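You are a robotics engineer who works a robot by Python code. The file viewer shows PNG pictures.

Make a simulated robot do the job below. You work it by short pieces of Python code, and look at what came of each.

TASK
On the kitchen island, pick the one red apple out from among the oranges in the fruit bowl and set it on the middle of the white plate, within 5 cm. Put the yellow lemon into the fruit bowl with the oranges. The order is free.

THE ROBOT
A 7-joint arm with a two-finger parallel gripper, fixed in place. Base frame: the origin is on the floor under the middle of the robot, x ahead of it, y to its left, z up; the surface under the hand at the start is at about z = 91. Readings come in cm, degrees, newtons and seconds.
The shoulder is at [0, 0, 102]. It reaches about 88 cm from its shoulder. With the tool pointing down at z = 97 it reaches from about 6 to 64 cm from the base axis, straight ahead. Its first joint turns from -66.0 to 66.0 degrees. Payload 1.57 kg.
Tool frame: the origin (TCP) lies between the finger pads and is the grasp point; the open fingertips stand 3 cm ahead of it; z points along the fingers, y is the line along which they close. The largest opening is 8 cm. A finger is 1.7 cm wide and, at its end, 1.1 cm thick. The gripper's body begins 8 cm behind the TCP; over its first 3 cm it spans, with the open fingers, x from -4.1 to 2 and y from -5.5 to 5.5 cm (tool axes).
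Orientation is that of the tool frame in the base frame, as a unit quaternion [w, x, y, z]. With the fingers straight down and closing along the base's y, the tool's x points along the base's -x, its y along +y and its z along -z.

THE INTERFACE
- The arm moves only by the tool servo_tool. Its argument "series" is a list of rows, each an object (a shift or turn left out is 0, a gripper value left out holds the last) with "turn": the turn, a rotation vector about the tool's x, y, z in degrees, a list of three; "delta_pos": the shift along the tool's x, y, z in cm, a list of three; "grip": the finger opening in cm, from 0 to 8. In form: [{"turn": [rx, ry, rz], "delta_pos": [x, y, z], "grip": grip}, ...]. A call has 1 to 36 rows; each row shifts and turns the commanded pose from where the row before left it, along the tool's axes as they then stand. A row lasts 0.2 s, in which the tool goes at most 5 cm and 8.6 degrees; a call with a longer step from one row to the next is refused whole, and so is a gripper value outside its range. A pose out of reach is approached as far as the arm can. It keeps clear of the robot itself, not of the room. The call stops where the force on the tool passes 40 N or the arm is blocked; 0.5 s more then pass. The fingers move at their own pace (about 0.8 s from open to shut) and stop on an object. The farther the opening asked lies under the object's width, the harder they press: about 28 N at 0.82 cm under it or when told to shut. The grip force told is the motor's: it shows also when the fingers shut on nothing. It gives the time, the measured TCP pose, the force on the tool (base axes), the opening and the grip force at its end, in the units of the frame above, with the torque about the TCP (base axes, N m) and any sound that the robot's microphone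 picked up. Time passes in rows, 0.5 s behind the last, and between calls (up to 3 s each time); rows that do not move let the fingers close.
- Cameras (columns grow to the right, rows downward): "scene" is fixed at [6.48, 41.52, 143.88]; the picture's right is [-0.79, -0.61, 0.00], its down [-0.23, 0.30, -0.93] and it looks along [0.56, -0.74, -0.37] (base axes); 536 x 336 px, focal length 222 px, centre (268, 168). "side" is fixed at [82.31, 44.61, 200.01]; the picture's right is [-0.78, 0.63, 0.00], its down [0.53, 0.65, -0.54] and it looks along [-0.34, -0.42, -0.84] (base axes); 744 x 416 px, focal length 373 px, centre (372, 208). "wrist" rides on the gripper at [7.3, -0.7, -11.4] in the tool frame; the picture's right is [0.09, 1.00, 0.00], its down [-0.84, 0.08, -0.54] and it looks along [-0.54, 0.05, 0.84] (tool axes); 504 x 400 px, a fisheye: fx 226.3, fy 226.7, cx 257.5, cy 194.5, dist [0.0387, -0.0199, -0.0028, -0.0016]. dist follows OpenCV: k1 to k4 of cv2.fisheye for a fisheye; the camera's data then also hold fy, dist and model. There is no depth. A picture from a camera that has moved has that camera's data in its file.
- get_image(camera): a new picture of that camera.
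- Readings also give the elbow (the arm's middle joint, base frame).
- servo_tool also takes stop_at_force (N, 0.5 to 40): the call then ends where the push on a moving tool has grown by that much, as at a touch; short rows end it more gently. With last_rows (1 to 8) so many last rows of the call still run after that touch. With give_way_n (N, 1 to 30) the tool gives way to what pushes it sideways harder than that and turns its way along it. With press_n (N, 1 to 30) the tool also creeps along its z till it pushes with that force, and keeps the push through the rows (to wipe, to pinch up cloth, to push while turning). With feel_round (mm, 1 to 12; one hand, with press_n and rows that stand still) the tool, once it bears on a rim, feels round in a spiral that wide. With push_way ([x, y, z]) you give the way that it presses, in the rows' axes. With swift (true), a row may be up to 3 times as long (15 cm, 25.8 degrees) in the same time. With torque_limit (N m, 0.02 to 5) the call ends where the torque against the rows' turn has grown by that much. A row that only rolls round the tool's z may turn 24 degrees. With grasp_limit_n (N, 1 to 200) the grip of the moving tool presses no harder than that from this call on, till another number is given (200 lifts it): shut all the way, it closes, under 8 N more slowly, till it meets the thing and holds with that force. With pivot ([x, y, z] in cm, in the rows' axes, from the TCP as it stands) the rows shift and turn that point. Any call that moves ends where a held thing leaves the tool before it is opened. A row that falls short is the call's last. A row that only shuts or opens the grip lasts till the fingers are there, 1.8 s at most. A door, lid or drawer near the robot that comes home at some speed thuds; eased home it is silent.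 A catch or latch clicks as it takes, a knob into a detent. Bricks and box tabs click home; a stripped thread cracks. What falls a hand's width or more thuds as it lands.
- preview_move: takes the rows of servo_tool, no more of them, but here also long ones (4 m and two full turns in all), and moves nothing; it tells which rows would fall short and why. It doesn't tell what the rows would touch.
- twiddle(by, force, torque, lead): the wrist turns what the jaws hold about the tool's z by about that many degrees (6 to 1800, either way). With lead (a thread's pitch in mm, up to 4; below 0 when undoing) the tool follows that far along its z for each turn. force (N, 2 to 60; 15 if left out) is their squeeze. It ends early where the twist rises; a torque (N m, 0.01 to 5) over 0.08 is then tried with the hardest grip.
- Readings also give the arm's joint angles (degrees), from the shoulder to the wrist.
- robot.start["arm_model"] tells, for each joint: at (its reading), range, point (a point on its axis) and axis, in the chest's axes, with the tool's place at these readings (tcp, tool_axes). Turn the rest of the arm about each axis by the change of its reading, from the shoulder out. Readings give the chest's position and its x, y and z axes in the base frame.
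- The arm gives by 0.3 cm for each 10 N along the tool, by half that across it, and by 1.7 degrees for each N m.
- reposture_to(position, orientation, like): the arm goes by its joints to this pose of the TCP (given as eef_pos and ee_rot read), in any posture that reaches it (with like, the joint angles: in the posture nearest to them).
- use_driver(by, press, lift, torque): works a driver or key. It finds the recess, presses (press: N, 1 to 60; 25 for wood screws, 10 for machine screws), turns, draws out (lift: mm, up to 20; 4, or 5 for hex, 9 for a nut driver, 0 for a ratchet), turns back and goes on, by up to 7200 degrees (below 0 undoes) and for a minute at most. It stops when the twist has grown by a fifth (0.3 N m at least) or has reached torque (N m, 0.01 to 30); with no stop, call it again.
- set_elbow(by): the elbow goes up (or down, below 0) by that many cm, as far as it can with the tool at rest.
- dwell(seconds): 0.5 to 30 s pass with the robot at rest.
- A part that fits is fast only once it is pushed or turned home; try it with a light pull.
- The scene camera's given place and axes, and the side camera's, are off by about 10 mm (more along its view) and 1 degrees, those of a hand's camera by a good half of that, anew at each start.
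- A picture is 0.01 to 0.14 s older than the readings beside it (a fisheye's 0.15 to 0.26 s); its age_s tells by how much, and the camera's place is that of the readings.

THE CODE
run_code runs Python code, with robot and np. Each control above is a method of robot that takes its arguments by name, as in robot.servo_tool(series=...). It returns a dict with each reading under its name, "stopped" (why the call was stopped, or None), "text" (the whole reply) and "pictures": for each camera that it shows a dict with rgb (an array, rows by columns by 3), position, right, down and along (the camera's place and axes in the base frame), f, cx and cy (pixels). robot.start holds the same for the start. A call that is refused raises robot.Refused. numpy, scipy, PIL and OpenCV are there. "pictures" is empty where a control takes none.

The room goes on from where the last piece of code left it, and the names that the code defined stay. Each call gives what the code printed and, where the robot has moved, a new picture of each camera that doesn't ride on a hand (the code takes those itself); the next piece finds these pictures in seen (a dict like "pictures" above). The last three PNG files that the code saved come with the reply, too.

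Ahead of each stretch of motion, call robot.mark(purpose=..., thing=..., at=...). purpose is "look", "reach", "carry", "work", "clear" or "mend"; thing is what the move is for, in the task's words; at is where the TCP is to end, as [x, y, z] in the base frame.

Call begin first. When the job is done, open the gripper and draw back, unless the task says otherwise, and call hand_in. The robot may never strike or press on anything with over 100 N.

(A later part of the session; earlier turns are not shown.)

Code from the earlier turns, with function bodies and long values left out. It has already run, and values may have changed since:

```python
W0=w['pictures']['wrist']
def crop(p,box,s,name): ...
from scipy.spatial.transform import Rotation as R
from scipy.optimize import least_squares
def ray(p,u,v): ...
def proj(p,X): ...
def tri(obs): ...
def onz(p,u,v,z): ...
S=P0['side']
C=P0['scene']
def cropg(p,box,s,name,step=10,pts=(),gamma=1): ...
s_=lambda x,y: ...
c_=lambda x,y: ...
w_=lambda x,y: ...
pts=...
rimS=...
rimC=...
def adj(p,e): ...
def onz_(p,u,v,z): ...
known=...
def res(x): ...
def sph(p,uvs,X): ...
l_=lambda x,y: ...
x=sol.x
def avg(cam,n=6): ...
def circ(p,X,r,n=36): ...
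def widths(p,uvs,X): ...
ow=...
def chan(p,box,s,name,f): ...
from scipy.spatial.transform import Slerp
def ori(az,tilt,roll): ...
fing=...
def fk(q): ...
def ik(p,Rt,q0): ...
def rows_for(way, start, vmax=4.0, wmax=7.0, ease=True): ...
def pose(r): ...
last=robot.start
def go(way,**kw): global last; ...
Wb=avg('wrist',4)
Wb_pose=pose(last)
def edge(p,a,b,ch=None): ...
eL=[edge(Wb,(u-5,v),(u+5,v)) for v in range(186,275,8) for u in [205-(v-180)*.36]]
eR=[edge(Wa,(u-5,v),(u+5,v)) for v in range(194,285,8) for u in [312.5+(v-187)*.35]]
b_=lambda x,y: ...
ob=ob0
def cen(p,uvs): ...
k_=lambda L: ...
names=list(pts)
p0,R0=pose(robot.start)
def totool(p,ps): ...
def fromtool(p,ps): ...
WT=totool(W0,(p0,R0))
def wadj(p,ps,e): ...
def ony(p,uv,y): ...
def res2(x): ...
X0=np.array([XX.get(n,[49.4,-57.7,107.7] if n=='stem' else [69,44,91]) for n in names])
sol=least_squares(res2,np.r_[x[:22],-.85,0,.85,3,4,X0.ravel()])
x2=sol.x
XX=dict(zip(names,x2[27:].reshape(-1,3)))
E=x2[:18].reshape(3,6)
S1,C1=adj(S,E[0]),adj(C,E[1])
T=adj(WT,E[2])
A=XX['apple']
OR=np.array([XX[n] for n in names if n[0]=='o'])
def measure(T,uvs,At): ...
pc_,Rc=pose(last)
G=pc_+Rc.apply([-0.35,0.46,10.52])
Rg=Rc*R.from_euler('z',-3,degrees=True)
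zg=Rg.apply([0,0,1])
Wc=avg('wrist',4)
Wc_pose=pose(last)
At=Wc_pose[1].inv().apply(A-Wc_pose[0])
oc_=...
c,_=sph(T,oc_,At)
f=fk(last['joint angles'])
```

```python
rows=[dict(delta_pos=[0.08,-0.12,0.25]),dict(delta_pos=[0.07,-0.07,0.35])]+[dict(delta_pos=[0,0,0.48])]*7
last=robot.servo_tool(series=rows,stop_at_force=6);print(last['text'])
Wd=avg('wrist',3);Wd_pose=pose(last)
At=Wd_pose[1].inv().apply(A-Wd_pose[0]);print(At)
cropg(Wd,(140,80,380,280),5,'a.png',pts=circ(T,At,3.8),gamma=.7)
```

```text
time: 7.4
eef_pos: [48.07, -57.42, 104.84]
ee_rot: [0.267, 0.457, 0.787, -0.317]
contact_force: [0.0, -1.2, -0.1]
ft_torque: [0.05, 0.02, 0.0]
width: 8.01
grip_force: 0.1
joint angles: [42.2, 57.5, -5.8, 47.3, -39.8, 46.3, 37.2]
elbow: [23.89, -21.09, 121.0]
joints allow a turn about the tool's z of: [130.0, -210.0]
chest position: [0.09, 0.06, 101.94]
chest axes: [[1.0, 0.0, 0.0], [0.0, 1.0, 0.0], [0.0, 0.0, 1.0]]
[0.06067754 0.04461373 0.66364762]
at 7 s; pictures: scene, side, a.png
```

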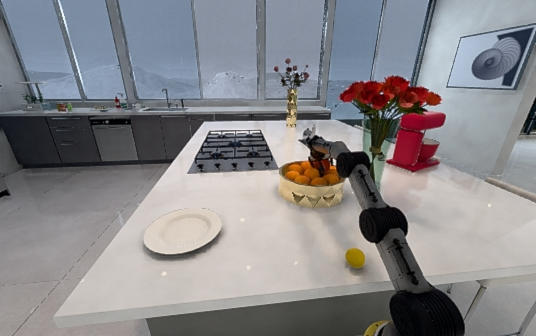

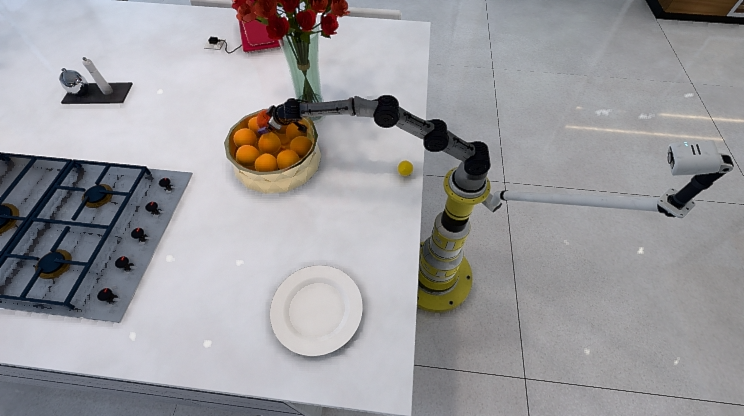

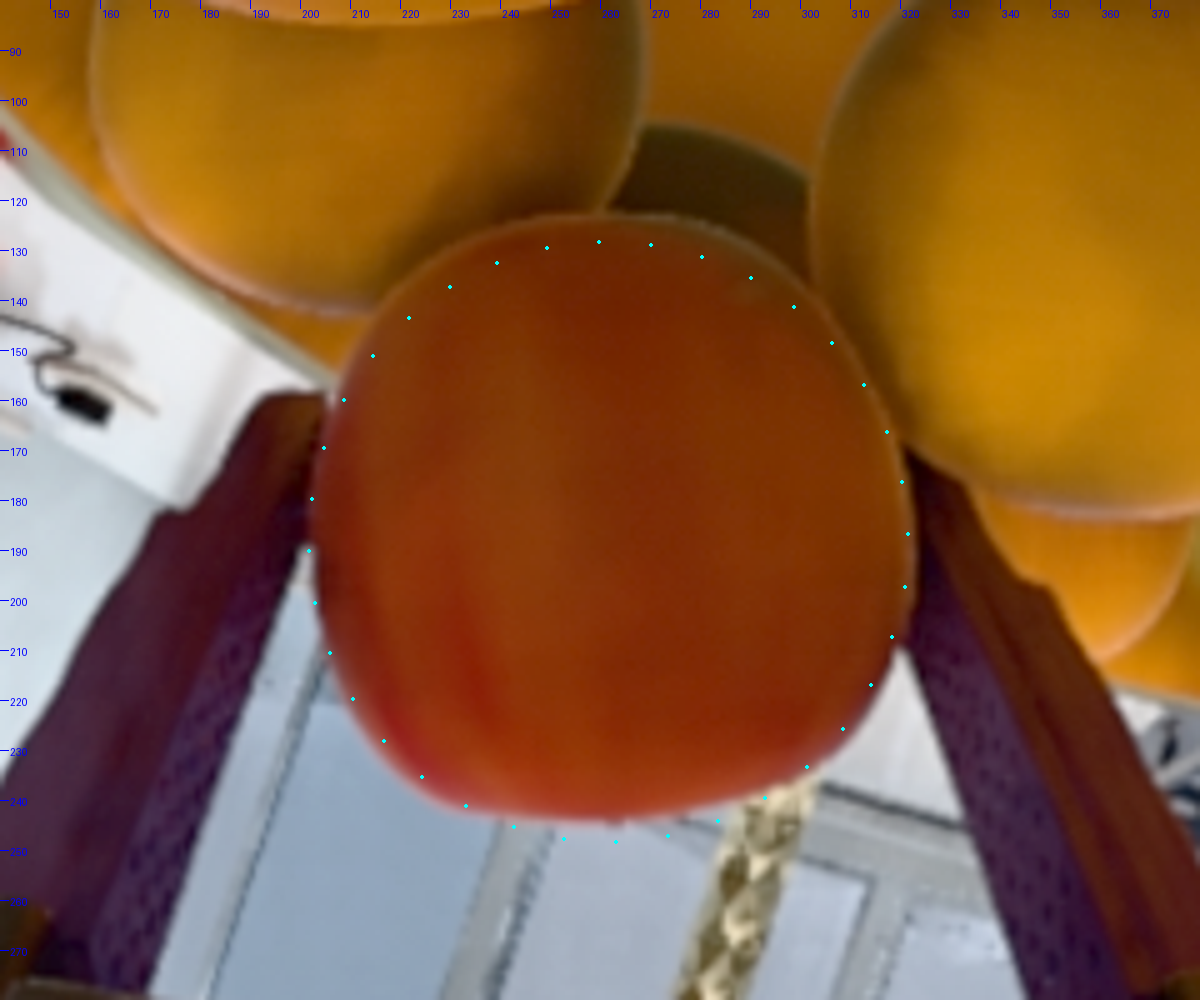

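```python
last=robot.servo_tool(series=[dict(grip=0)],grasp_limit_n=16);print(last['text'])
pg,Rg=pose(last);At=Rg.inv().apply(A-pg)+[.2,0,0]
ax=np.array([.33,.17,.93]);ax/=np.linalg.norm(ax)
c=np.cross(ax,[0,0,1]);Ra=R.from_rotvec(c/np.linalg.norm(c)*np.arccos(ax[2]))*Rg
z_=Ra.apply([0,0,1]);Rp=R.from_euler('z',np.radians(-8)-np.arctan2(z_[1],z_[0]))*Ra
PL=np.array([72.07,6.08,95.4]);pp=PL-Rp.apply(At)
print(Rp.as_matrix().round(2),pp,(Rp.apply(fing)+pp)[:,2].min(),Rp.apply([7.3,-.7,-11.4])+pp)
sl=Slerp([0,1],R.concatenate([Rg,Rp]))
way=[(pg+[-.7,.8,4],Rg),(pg+[-1.5,6,10],sl(.05)),(np.array([61,-24,113]),sl(.6)),(pp+[-1.5,-3,10],Rp),(pp+[0,0,3.5],Rp)]
rows,poses=rows_for(way,pose(last));print(len(rows),robot.preview_move(series=rows)['text'])
q=np.array(last['joint angles'])
for p,r in poses[::2]:
    q,e=ik(p,r,q);print(p.round(1),q,e,round(np.linalg.norm(OR-p-r.apply(At),axis=1).min(),1))
```

```text
time: 8.2
eef_pos: [48.1, -57.42, 104.82]
ee_rot: [0.267, 0.456, 0.787, -0.318]
contact_force: [0.0, 0.7, -0.4]
mean force: [0.4, 0.18, 0.2]
ft_torque: [-0.03, 0.04, 0.02]
width: 7.7
grip_force: 16.0
joint angles: [42.1, 57.6, -5.8, 47.3, -39.9, 46.3, 37.2]
elbow: [23.89, -21.09, 121.0]
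joints allow a turn about the tool's z of: [130.0, -210.0]
chest position: [0.09, 0.06, 101.94]
chest axes: [[1.0, 0.0, 0.0], [0.0, 1.0, 0.0], [0.0, 0.0, 1.0]]
[[-0.65  0.25  0.72]
 [ 0.26  0.96 -0.1 ]
 [-0.71  0.12 -0.69]] [71.77449336  6.06469515 96.03128429] 92.7455322695572 [58.68179214  8.41830716 98.6354512 ]
22 every row is in reach
[ 47.9 -57.2 106.1] [ 42.  57.  -6.  47. -39.  47.  36.] 0.0 8.5
[ 47.  -54.1 111.7] [ 41.  49.  -7.  52. -37.  50.  33.] 0.0 13.0
[ 48.4 -48.  114.6] [ 37.  41.  -6.  61. -34.  48.  33.] 0.0 16.2
[ 52.1 -40.9 114.1] [ 31.  36.  -5.  67. -32.  45.  33.] 0.0 14.6
[ 55.8 -33.9 113.7] [ 25.  34.  -4.  71. -29.  42.  33.] 0.0 17.1
[ 59.5 -26.8 113.1] [ 19.  33.  -4.  72. -25.  39.  32.] 0.0 22.3
[ 62.5 -19.6 111.9] [ 13.  33.  -3.  74. -23.  36.  33.] 0.0 28.4
[ 65.  -12.2 110. ] [  7.  34.  -2.  75. -23.  32.  36.] 0.0 34.9
[ 67.5  -4.9 108.1] [  1.  37.  -1.  73. -23.  29.  38.] 0.0 42.0
[ 69.9   1.9 105.5] [ -5.  41.  -1.  70. -24.  27.  40.] 0.0 48.7
[ 71.5   5.5 100.7] [ -8.  45.   1.  68. -30.  23.  49.] 0.0 52.3
at 8 s; pictures: scene, side
```

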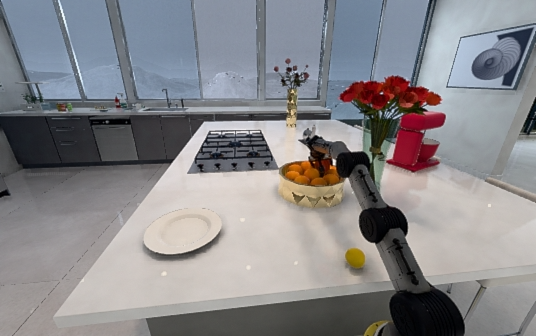

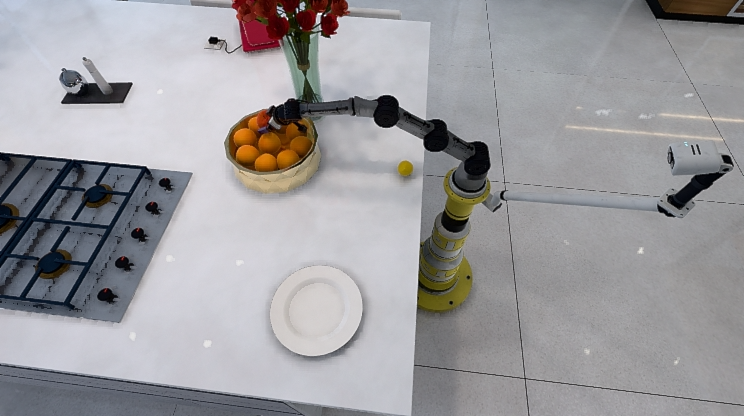

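```python
robot.mark(purpose='carry',thing='red apple',at=[float(v) for v in pp])
go(way,vmax=3.6)
We=avg('wrist',3);Se=avg('side',3);Ce=avg('scene',3)
ps=pose(last);Tw=fromtool(T,ps)
rim=[[72.07+13.57*np.cos(a),6.08+13.57*np.sin(a),92.6] for a in np.linspace(0,6.28,60)]+[[72.07,6.08,91.4]]
cropg(We,(0,0,504,400),2,'a.png',step=50,pts=[proj(Tw,X) for X in rim])
cropg(Se,(255,245,400,370),7,'b.png',pts=[proj(S1,X) for X in rim]);cropg(Ce,(130,185,245,265),9,'c.png',pts=[proj(C1,X) for X in rim])
```

```text
time: 13.6
eef_pos: [71.59, 6.24, 99.52]
ee_rot: [0.392, 0.137, 0.91, 0.005]
contact_force: [0.5, 0.0, -2.6]
ft_torque: [0.02, 0.02, 0.0]
width: 7.7
grip_force: 15.6
joint angles: [-8.6, 44.0, 6.8, 64.8, -32.2, 22.6, 50.9]
elbow: [28.32, 4.52, 125.05]
joints allow a turn about the tool's z of: [120.0, -220.0]
chest position: [0.09, 0.06, 101.94]
chest axes: [[1.0, 0.0, 0.0], [0.0, 1.0, 0.0], [0.0, 0.0, 1.0]]
at 14 s; pictures: scene, side, a.png, b.png, c.png
```

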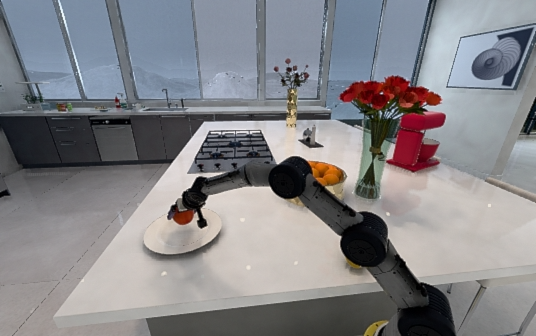

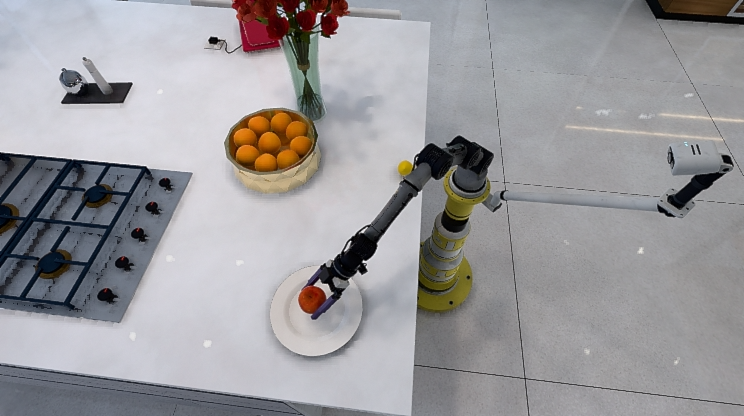

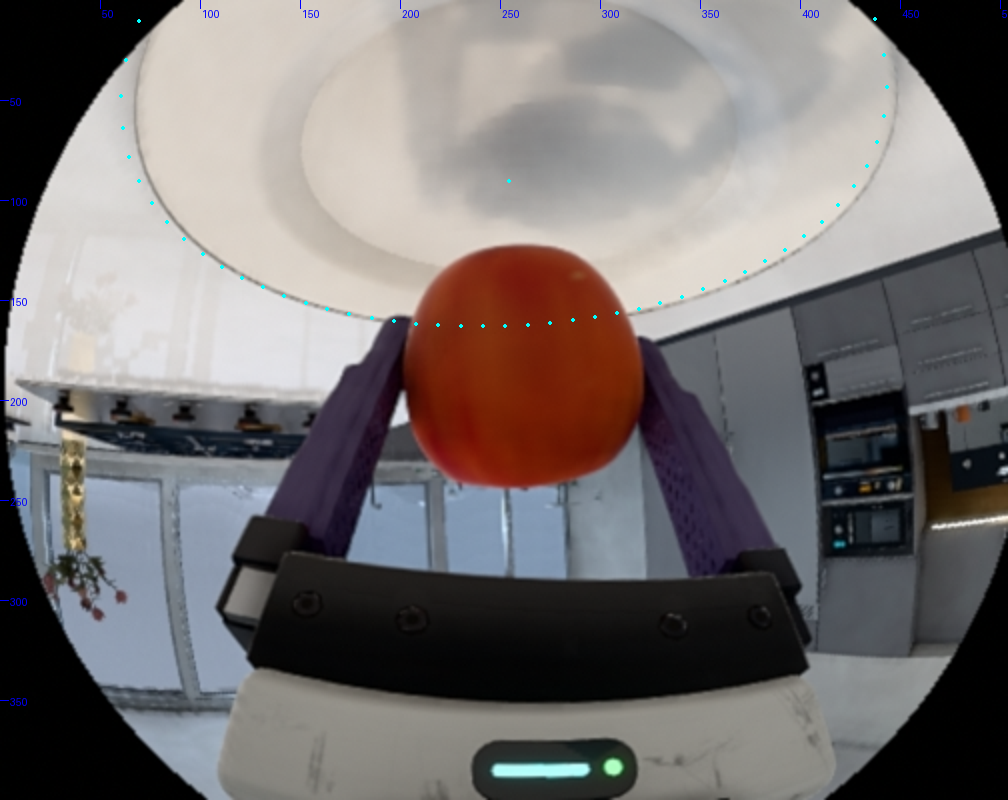

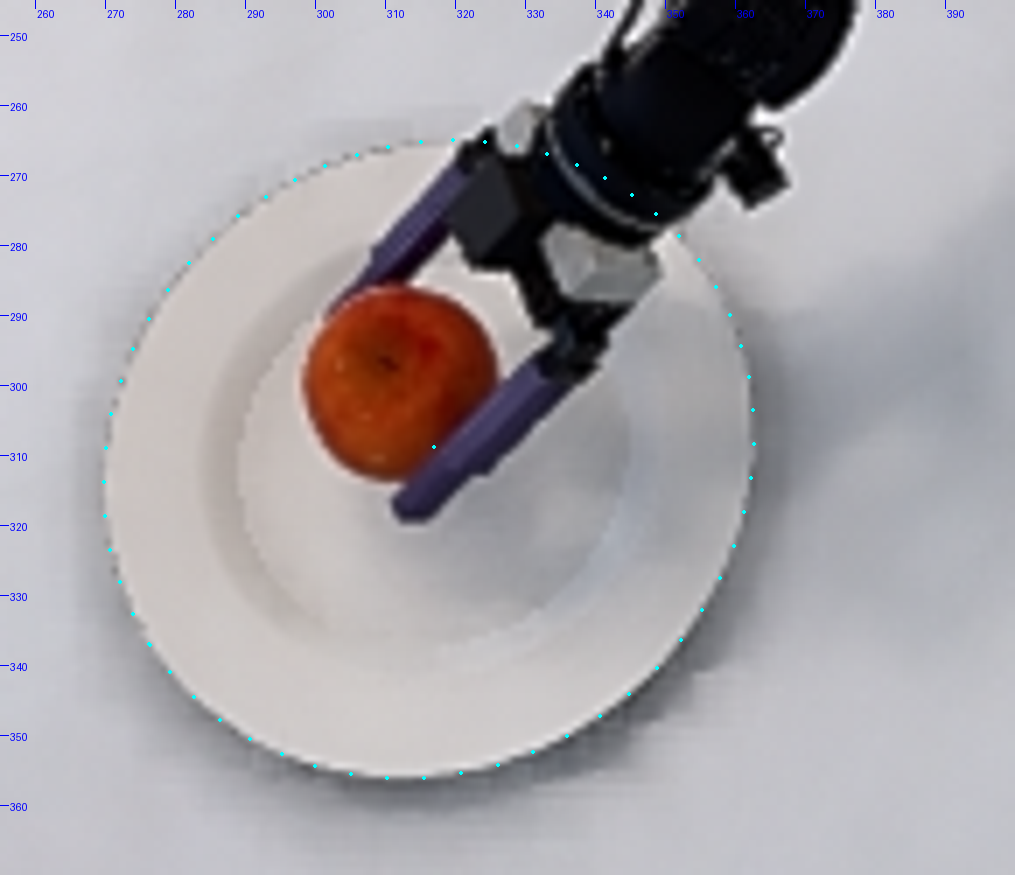

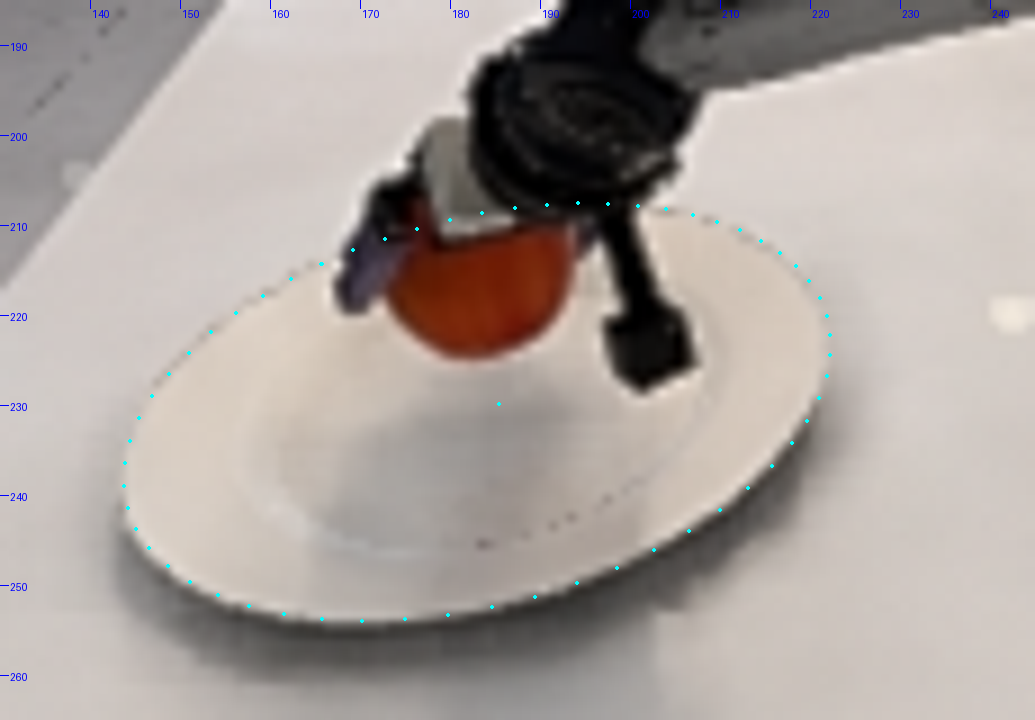

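```python
p,Rc=pose(last)
def line(steps,**kw):
    global last
    Rc=pose(last)[1]
    last=robot.servo_tool(series=[dict(delta_pos=[float(v) for v in Rc.inv().apply(s)]) for s in steps],**kw);print(last['text'])
line([[.03,.07,-.5]]*5+[[0,0,-.2]]*11,stop_at_force=3)
```

```text
time: 16.7
eef_pos: [71.85, 6.72, 96.09]
ee_rot: [0.392, 0.137, 0.91, 0.005]
contact_force: [-0.9, -0.1, -0.3]
ft_torque: [-0.01, 0.02, 0.02]
width: 7.7
grip_force: 15.8
joint angles: [-8.9, 45.6, 9.7, 63.9, -38.0, 19.8, 57.3]
elbow: [29.45, 4.38, 123.19]
joints allow a turn about the tool's z of: [120.0, -230.0]
chest position: [0.09, 0.06, 101.94]
chest axes: [[1.0, 0.0, 0.0], [0.0, 1.0, 0.0], [0.0, 0.0, 1.0]]
stopped in row 13: the force on the tool changed by as much as was asked; the commanded pose now lies on the row's line, as far along as the tool got
at 17 s; pictures: scene, side
```

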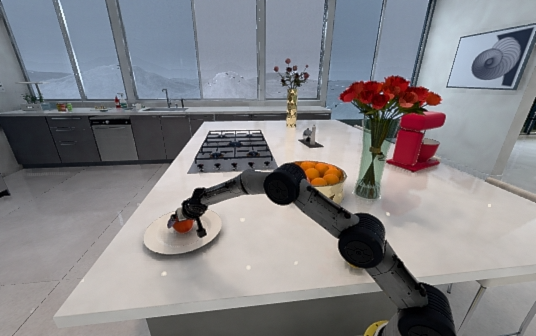

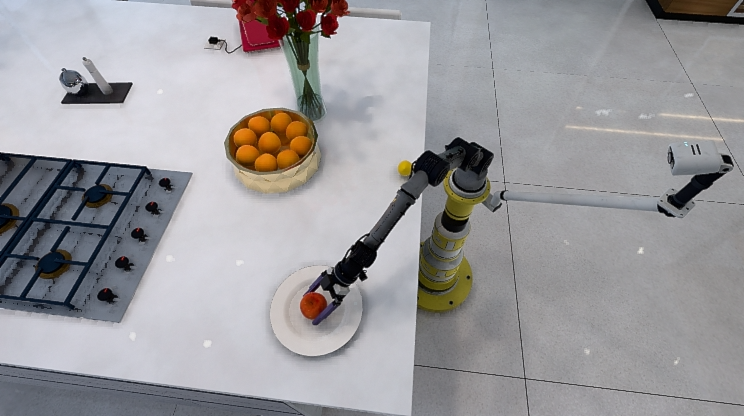

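```python
p,Rc=pose(last)
robot.mark(purpose='clear',thing='red apple',at=[float(v) for v in p-Rc.apply([0,0,8])])
last=robot.servo_tool(series=[dict(grip=8),dict(grip=8)]);print(last['text'])
Wf=avg('wrist',2)
cropg(Wf,(140,80,380,280),5,'a.png',pts=circ(T,At,3.8),gamma=.7)
```

```text
time: 17.3
eef_pos: [71.85, 6.71, 96.1]
ee_rot: [0.392, 0.137, 0.91, 0.005]
contact_force: [0.0, -0.5, 0.6]
mean force: [-0.11, -0.05, 0.04]
ft_torque: [0.01, -0.02, -0.03]
width: 8.03
grip_force: 0.1
joint angles: [-8.9, 45.6, 9.7, 63.9, -38.0, 19.8, 57.3]
elbow: [29.45, 4.38, 123.19]
joints allow a turn about the tool's z of: [120.0, -230.0]
chest position: [0.09, 0.06, 101.94]
chest axes: [[1.0, 0.0, 0.0], [0.0, 1.0, 0.0], [0.0, 0.0, 1.0]]
at 18 s; pictures: scene, side, a.png
```

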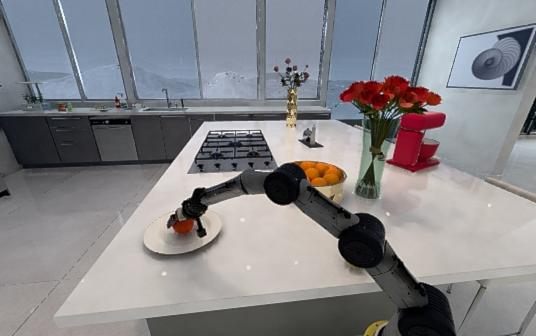

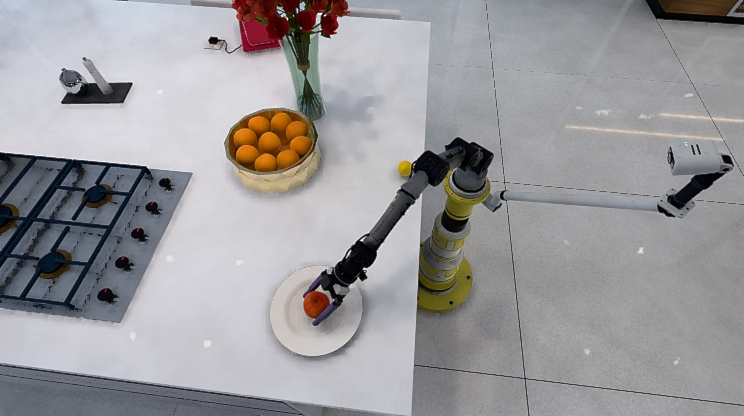

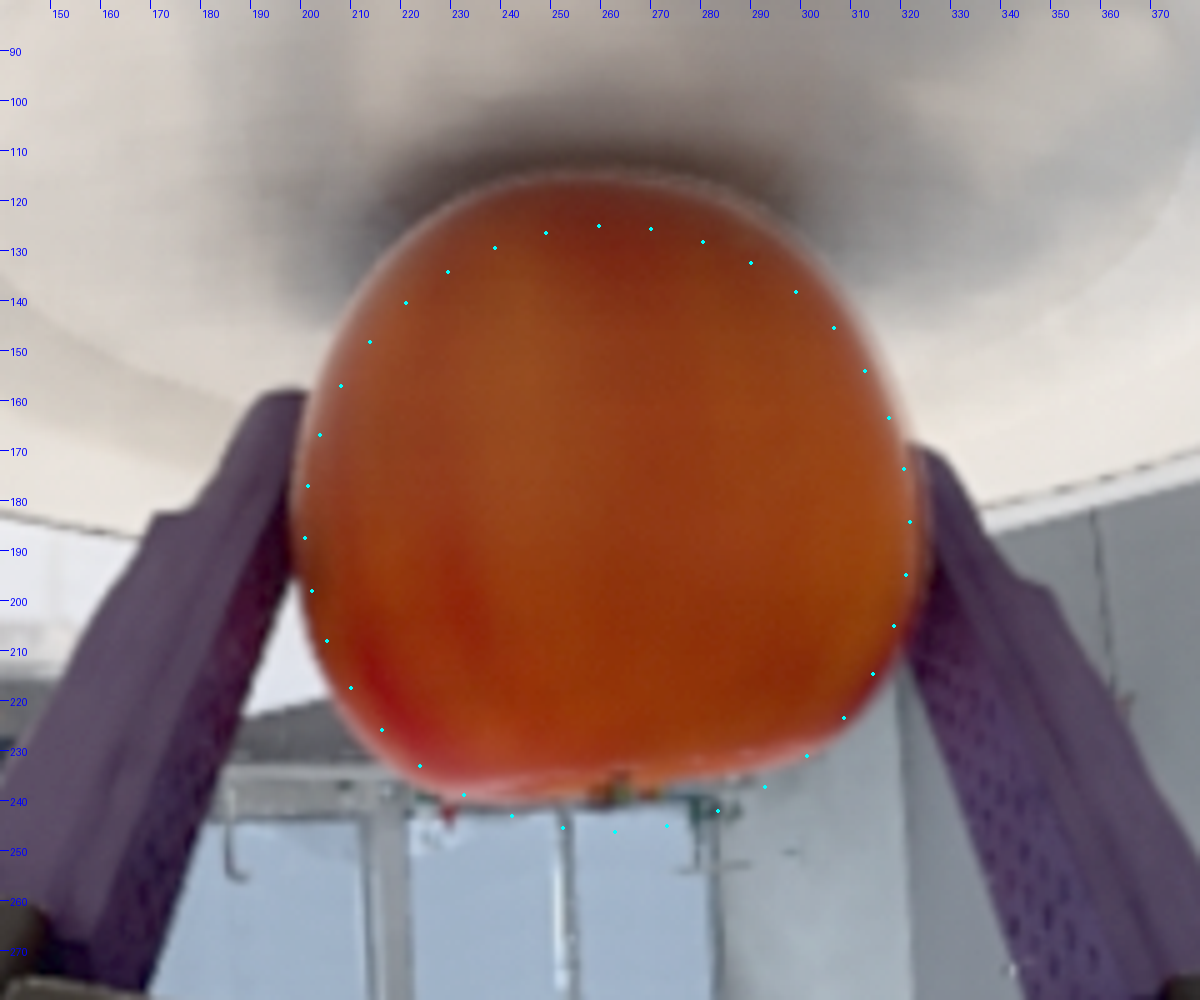

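```python
last=robot.servo_tool(series=[dict(delta_pos=[0,0,-d]) for d in (.5,1,1.3,1.5,1.8,1.9)]);print(last['text'])
L=XX['lemon'].copy();Rl=ori(35,0,0)
p,Rc=pose(last);sl=Slerp([0,1],R.concatenate([Rc,Rl]))
wayL=[(p+[-6,0,5],sl(.08),8),(np.array([24,-14,109]),sl(.92),8),(np.array([L[0],L[1],102.5]),Rl,8)]
rows,poses=rows_for(wayL,pose(last));print(len(rows),robot.preview_move(series=rows)['text'])
q=np.array(last['joint angles'])
for p_,r in poses[::2]:
    q,e=ik(p_,r,q);print(p_.round(1),q,e)
Sg=avg('side',2);cropg(Sg,(255,245,400,370),7,'b.png',pts=[proj(S1,X) for X in rim]);cropg(Sg,(215,100,330,200),8,'a.png',pts=[proj(S1,X) for X in OR])
```

```text
time: 19.1
eef_pos: [66.11, 7.37, 101.65]
ee_rot: [0.392, 0.138, 0.91, 0.004]
contact_force: [0.2, -0.9, -0.4]
ft_torque: [-0.01, 0.01, 0.0]
width: 8.03
grip_force: 0.0
joint angles: [-10.7, 31.4, 13.3, 75.2, -41.6, 20.3, 62.1]
elbow: [24.32, 4.9, 128.87]
joints allow a turn about the tool's z of: [120.0, -230.0]
chest position: [0.09, 0.06, 101.94]
chest axes: [[1.0, 0.0, 0.0], [0.0, 1.0, 0.0], [0.0, 0.0, 1.0]]
17 every row is in reach
[ 65.1   7.4 102.5] [-11.  29.  13.  77. -39.  21.  60.] 0.0
[ 59.9   6.7 105.9] [-10.  21.  11.  86. -27.  23.  43.] 0.0
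[ 53.2   3.3 107.1] [-5. 12. 10. 96. -8. 27. 15.] 0.0
[ 46.3  -0.8 107.5] [  2.   4.  10. 103.   4.  35. -10.] 0.0
[ 39.5  -4.8 108. ] [ 11.  -2.   9. 108.   9.  45. -29.] 0.0
[ 32.7  -8.9 108.4] [ 20.  -6.   8. 111.   8.  56. -45.] 0.0
[ 26.  -12.8 108.4] [ 30. -10.   7. 114.   5.  63. -60.] 0.0
[ 20.  -15.6 105.1] [ 39. -12.  10. 121.   1.  61. -73.] 0.0
[ 17.2 -16.7 102.5] [ 44. -13.  12. 125.   0.  56. -79.] 0.0
at 19 s; pictures: scene, side, b.png, a.png
```

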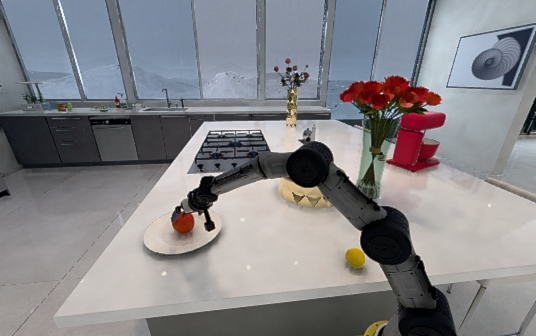

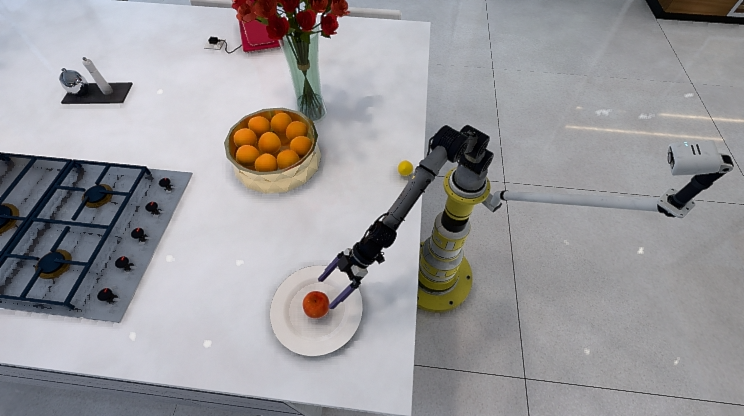

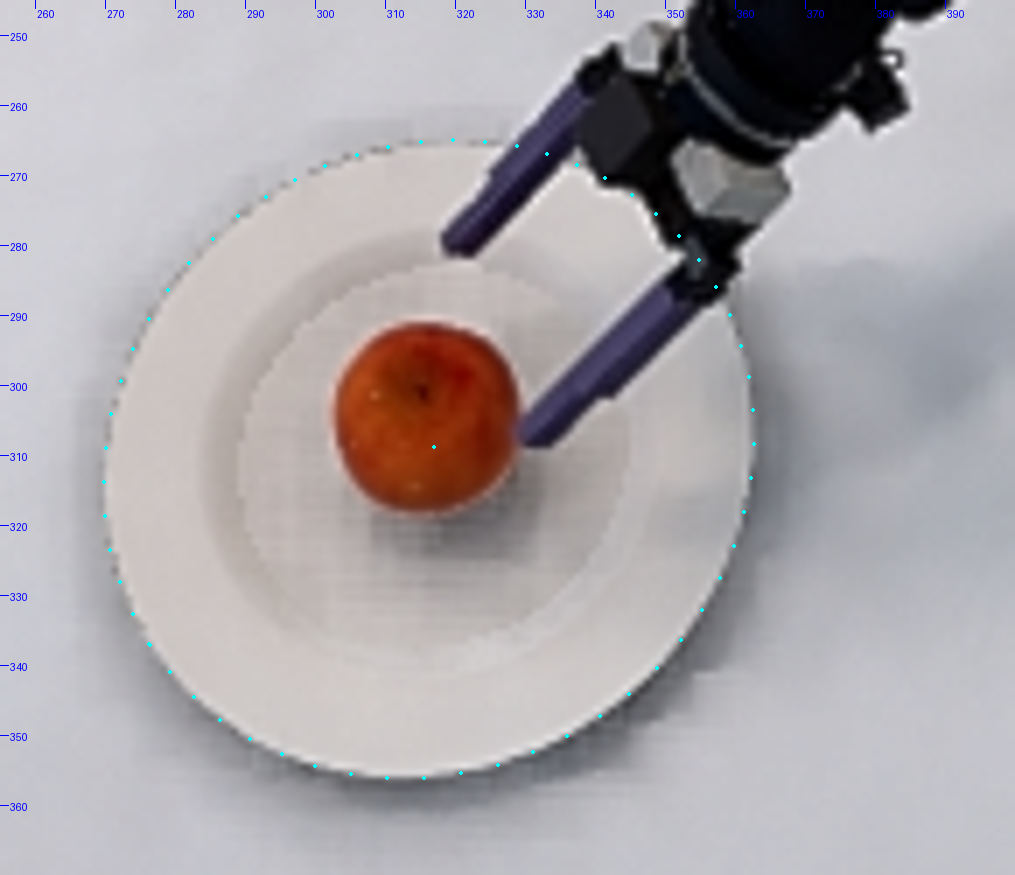

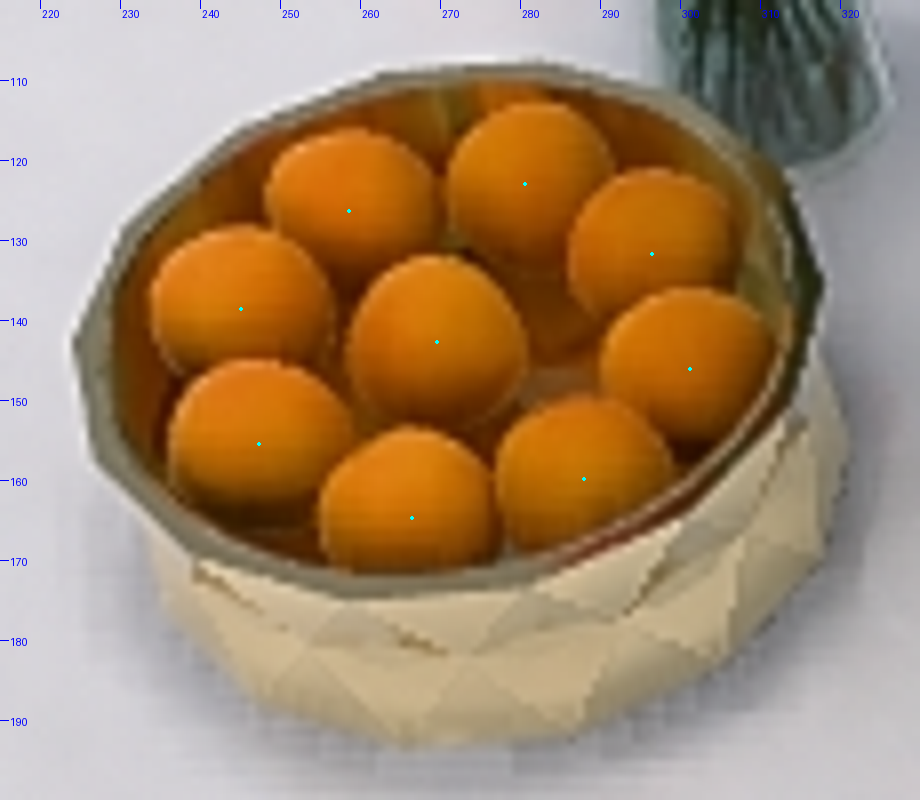

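```python
robot.mark(purpose='reach',thing='yellow lemon',at=[float(L[0]),float(L[1]),95.3])
go(wayL)
Wg=avg('wrist',3);ps=pose(last);Lt=ps[1].inv().apply(L-ps[0]);print(Lt)
cropg(Wg,(160,70,360,230),6,'a.png',pts=circ(T,Lt,2.8))
```

```text
time: 23.0
eef_pos: [17.12, -16.88, 102.33]
ee_rot: [0.0, -0.303, 0.953, 0.0]
contact_force: [0.1, -0.4, -0.2]
ft_torque: [0.0, -0.03, 0.01]
width: 8.03
grip_force: 0.0
joint angles: [44.4, -13.2, 12.6, 125.2, 0.2, 55.4, -79.7]
elbow: [-1.07, 0.99, 138.49]
joints allow a turn about the tool's z of: [250.0, -90.0]
chest position: [0.09, 0.06, 101.94]
chest axes: [[1.0, 0.0, 0.0], [0.0, 1.0, 0.0], [0.0, 0.0, 1.0]]
[-0.20306037  0.10727711  8.8507401 ]
at 23 s; pictures: scene, side, a.png
```

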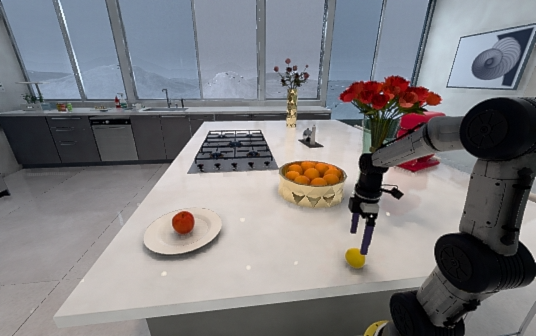

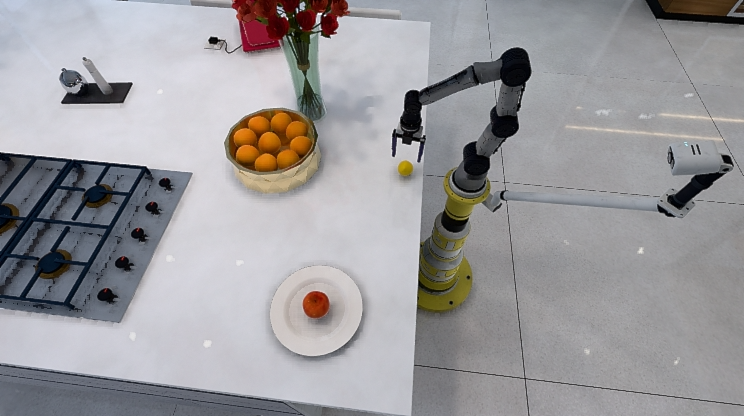

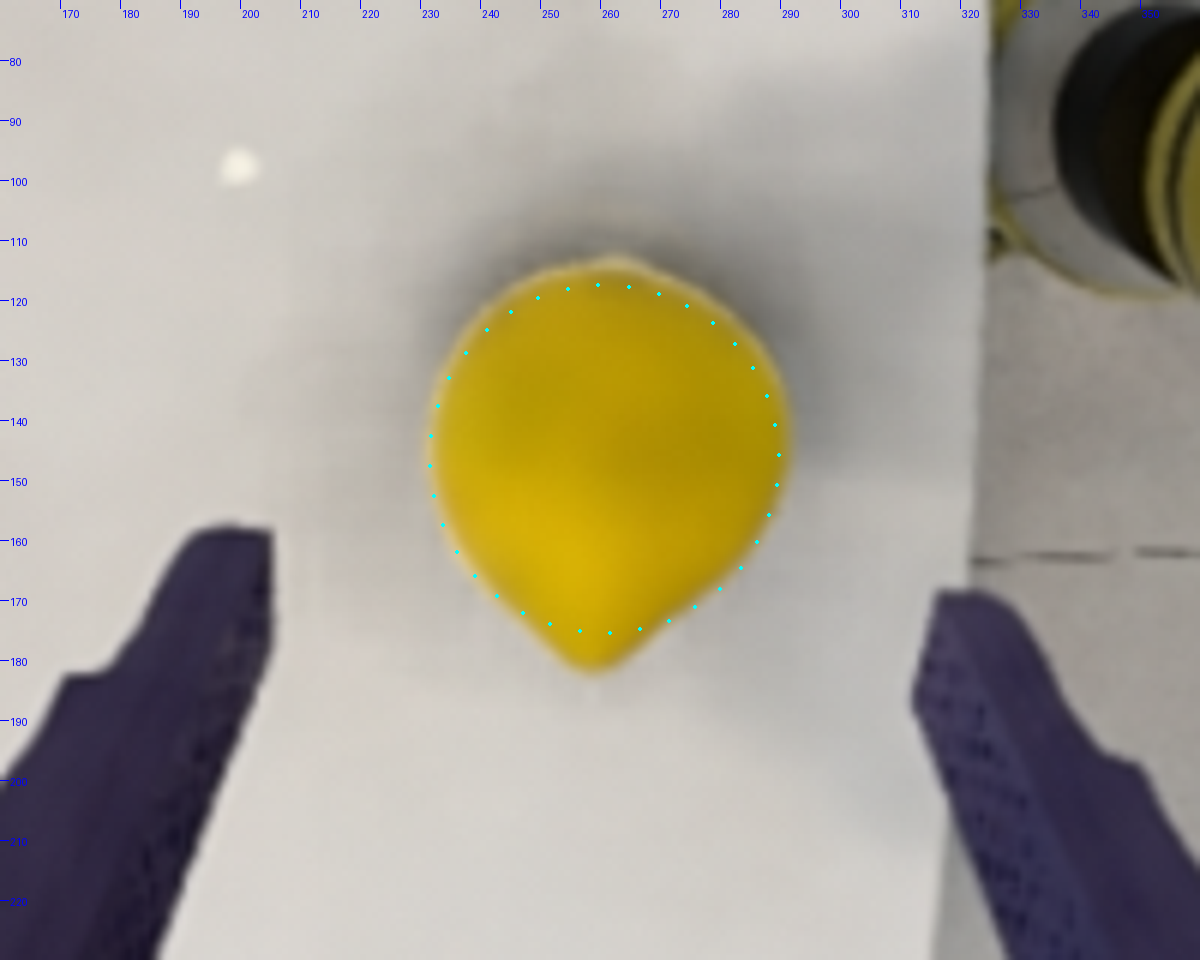

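```python
p,Rc=pose(last)
rows,_=rows_for([(p+Rc.apply([0,.2,7.1]),Rc)],(p,Rc),vmax=2)
last=robot.servo_tool(series=rows+[dict(grip=8),dict(grip=0)],grasp_limit_n=12);print(last['text'])
Wh=avg('wrist',2);ps=pose(last);Lt=ps[1].inv().apply(L-ps[0]);Lt[1]=0;print(Lt)
cropg(Wh,(160,100,360,260),6,'a.png',pts=circ(T,Lt,2.9))
Lt=np.array([0,0,1.65])
def fingers(w): return np.array([[x,s*(w/2+y),z] for s in(-1,1) for x in(-.85,0,.85) for z in np.arange(-8,3.1,.5) for y in (0,1.1 if z>0 else 1.5)])
for a,b in(('o2','o3'),('o3','o4'),('o1','o2'),('o4','o5')):
    O=np.array([XX[k] for k in('oc',a,b)]);X=least_squares(lambda X:np.linalg.norm(O-X,axis=1)-6.7,O.mean(0)+[0,0,4]).x
    print(a,b,X.round(2),np.hypot(*X[:2]).round(1),np.linalg.norm(OR-X,axis=1).round(1))
    best=[]
    for tilt in(24,30):
        for daz in(-15,0,15):
            for roll in range(-50,51,10):
                Rt=ori(np.degrees(np.arctan2(X[1],X[0]))+daz,tilt,roll);t=X-Rt.apply(Lt)
                cf=np.linalg.norm((Rt.apply(fingers(6.8))+t)[:,None]-OR[None],axis=2).min()-3.8
                best.append((round(cf,2),tilt,daz,roll,round(np.linalg.norm(t-Rt.apply([0,0,22.1])-[0,0,102]),1)))
    print(np.array(sorted(best)[::-1][:5]))
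```

```text
time: 26.7
eef_pos: [17.3, -16.57, 95.31]
ee_rot: [0.0, -0.303, 0.953, 0.0]
contact_force: [1.1, 0.3, -0.3]
mean force: [0.12, -0.01, -0.12]
ft_torque: [0.02, 0.01, 0.0]
width: 5.51
grip_force: 9.7
joint angles: [44.0, -9.6, 20.3, 129.6, 0.1, 39.8, -79.2]
elbow: [2.13, -2.35, 138.07]
joints allow a turn about the tool's z of: [250.0, -90.0]
chest position: [0.09, 0.06, 101.94]
chest axes: [[1.0, 0.0, 0.0], [0.0, 1.0, 0.0], [0.0, 0.0, 1.0]]
[0.12291634 0.         1.8307401 ]
o2 o3 [ 46.63 -50.08 101.8 ] 68.4 [ 6.7 11.3  6.7  6.7  9.2 12.3 14.8 15.5 13.9]
[[  0.81  24.   -15.   -40.    62.9 ]
 [  0.79  30.   -15.   -40.    60.6 ]
 [  0.72  30.    15.   -10.    60.6 ]
 [  0.71  24.    15.   -10.    62.9 ]
 [  0.6   30.     0.   -30.    60.1 ]]
o3 o4 [ 48.62 -48.16 101.51] 68.4 [ 6.7 13.7  9.   6.7  6.7  9.8 13.5 15.5 15.3]
[[  0.67  30.     0.    20.    60.  ]
 [  0.58  30.   -15.    10.    60.5 ]
 [  0.57  24.     0.    20.    62.5 ]
 [  0.56  24.   -15.    10.    62.8 ]
 [  0.53  24.    15.    40.    62.8 ]]
o1 o2 [ 45.88 -55.34 102.05] 71.9 [ 6.7  6.7  6.7 11.1 14.2 15.7 15.5 13.2  9.6]
[[ 5.00e-01  3.00e+01  1.50e+01 -4.00e+01  6.39e+01]
 [ 4.50e-01  3.00e+01  0.00e+00 -5.00e+01  6.35e+01]
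 [ 3.30e-01  2.40e+01  1.50e+01 -4.00e+01  6.63e+01]
 [ 2.50e-01  2.40e+01  0.00e+00 -5.00e+01  6.59e+01]
 [-1.00e-02  3.00e+01  0.00e+00 -4.00e+01  6.35e+01]]
o4 o5 [ 52.52 -47.86 102.19] 71.1 [ 6.7 16.1 12.8 10.2  6.7  6.7 10.4 14.  15.7]
[[  0.66  30.   -15.    50.    63.2 ]
 [  0.65  24.   -15.    50.    65.5 ]
 [  0.45  30.     0.    50.    62.7 ]
 [  0.44  30.   -15.    40.    63.2 ]
 [  0.27  24.   -15.    40.    65.5 ]]
at 27 s; pictures: scene, side, a.png
```

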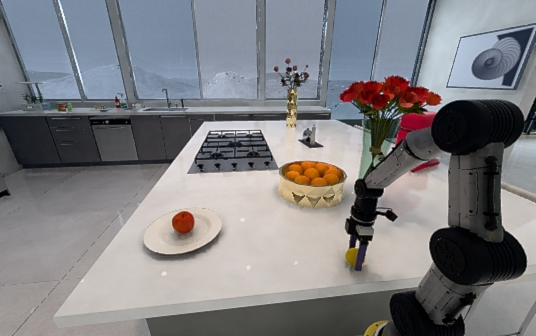

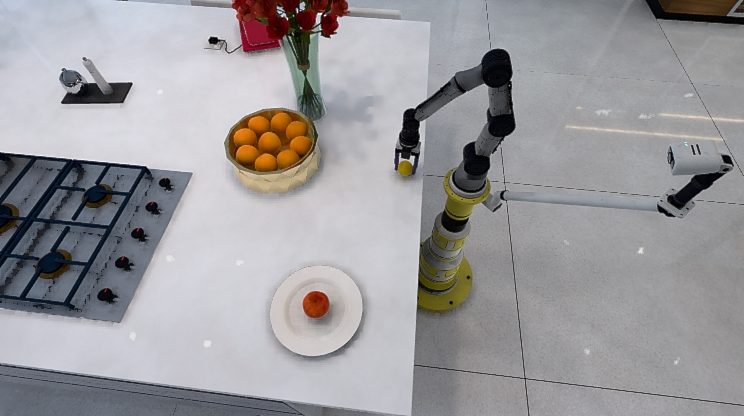

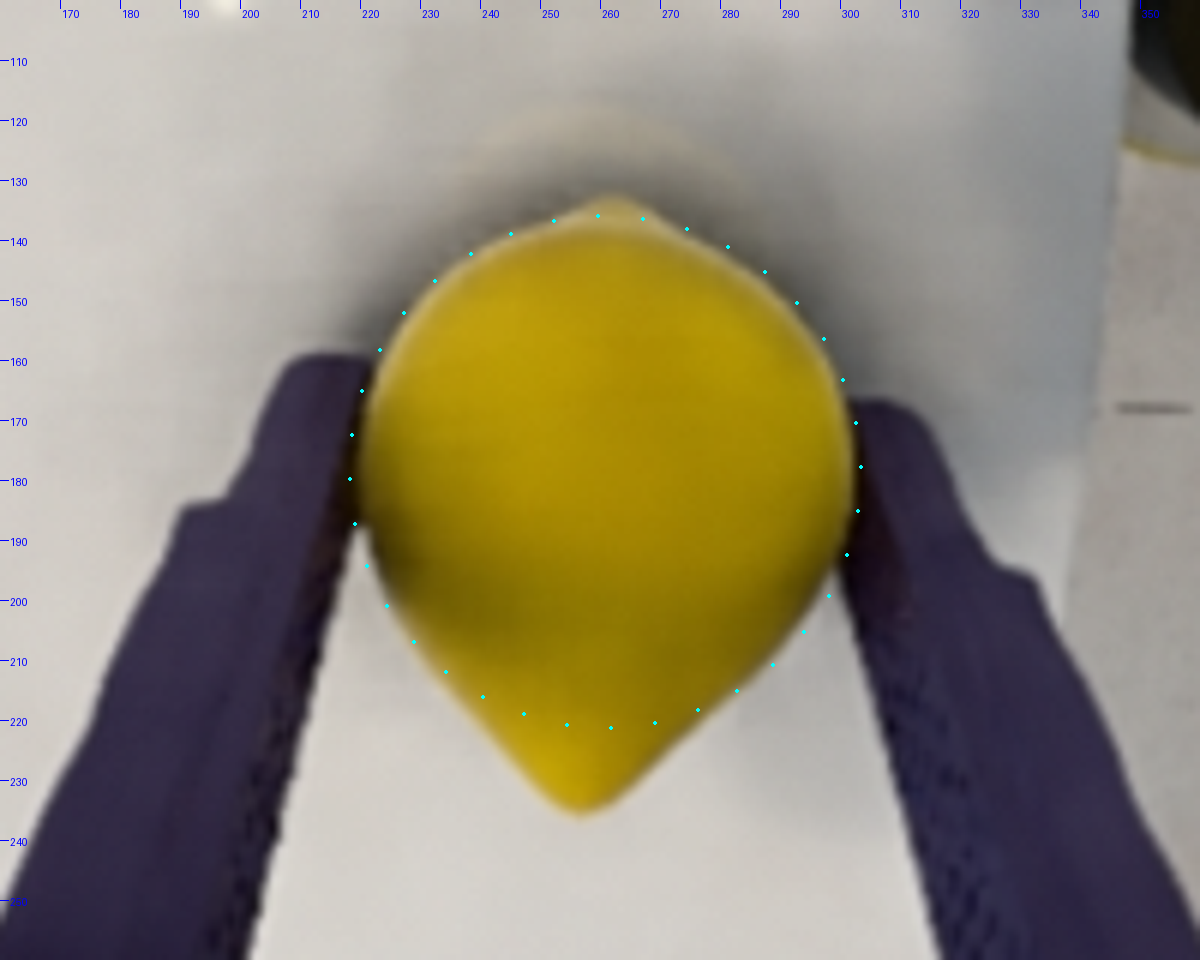

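```python
Lt=np.array([0.05,0,1.7]);K=np.array([46.63,-50.08,101.4])
Rk=ori(-47+7,27,-20);pk=K-Rk.apply(Lt)
print(np.linalg.norm((Rk.apply(fingers(6.6))+pk)[:,None]-OR[None],axis=2).min(0)-3.8)
p,Rc=pose(last);sl=Slerp([0,1],R.concatenate([Rc,Rk]))
wayK=[(p+[0,0,5],Rc),(np.array([25,-25,110]),sl(.3)),(np.array([41,-43.5,112.5]),sl(.95)),(pk+[0,0,5.5],Rk)]
rows,poses=rows_for(wayK,pose(last));t=robot.preview_move(series=rows)['text'];print(t)
print([round(np.linalg.norm(OR-p_-r.apply(Lt),axis=1).min(),1) for p_,r in poses])
if 'every row is in reach' in t:
    robot.mark(purpose='carry',thing='yellow lemon',at=[float(v) for v in pk])
    go(wayK)
    Wi=avg('wrist',2);ps=pose(last);Tw=fromtool(T,ps)
    cropg(Wi,(60,0,460,300),3,'a.png',step=20,pts=sum([circ(Tw,XX[k],3.75) for k in('oc','o2','o3','o1')],[]))
```

```text
[1.58386197 2.76949071 0.83510421 0.75823376 0.79725675 4.52149744
 9.23052763 9.21415657 5.95573643]
every row is in reach
[np.float64(38.8), np.float64(38.0), np.float64(36.3), np.float64(33.8), np.float64(31.3), np.float64(28.7), np.float64(25.8), np.float64(22.5), np.float64(19.4), np.float64(16.6), np.float64(14.2), np.float64(12.5), np.float64(11.1), np.float64(10.2), np.float64(9.9), np.float64(10.0)]
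time: 30.4
eef_pos: [45.83, -49.76, 108.27]
ee_rot: [0.202, 0.17, 0.957, -0.117]
contact_force: [0.0, 1.7, -1.6]
ft_torque: [0.02, 0.05, 0.01]
width: 5.49
grip_force: 10.9
joint angles: [48.7, 47.0, -2.1, 46.2, 4.5, 62.3, -29.7]
elbow: [18.71, -21.52, 125.8]
joints allow a turn about the tool's z of: [200.0, -140.0]
chest position: [0.09, 0.06, 101.94]
chest axes: [[1.0, 0.0, 0.0], [0.0, 1.0, 0.0], [0.0, 0.0, 1.0]]
at 30 s; pictures: scene, side, a.png
```

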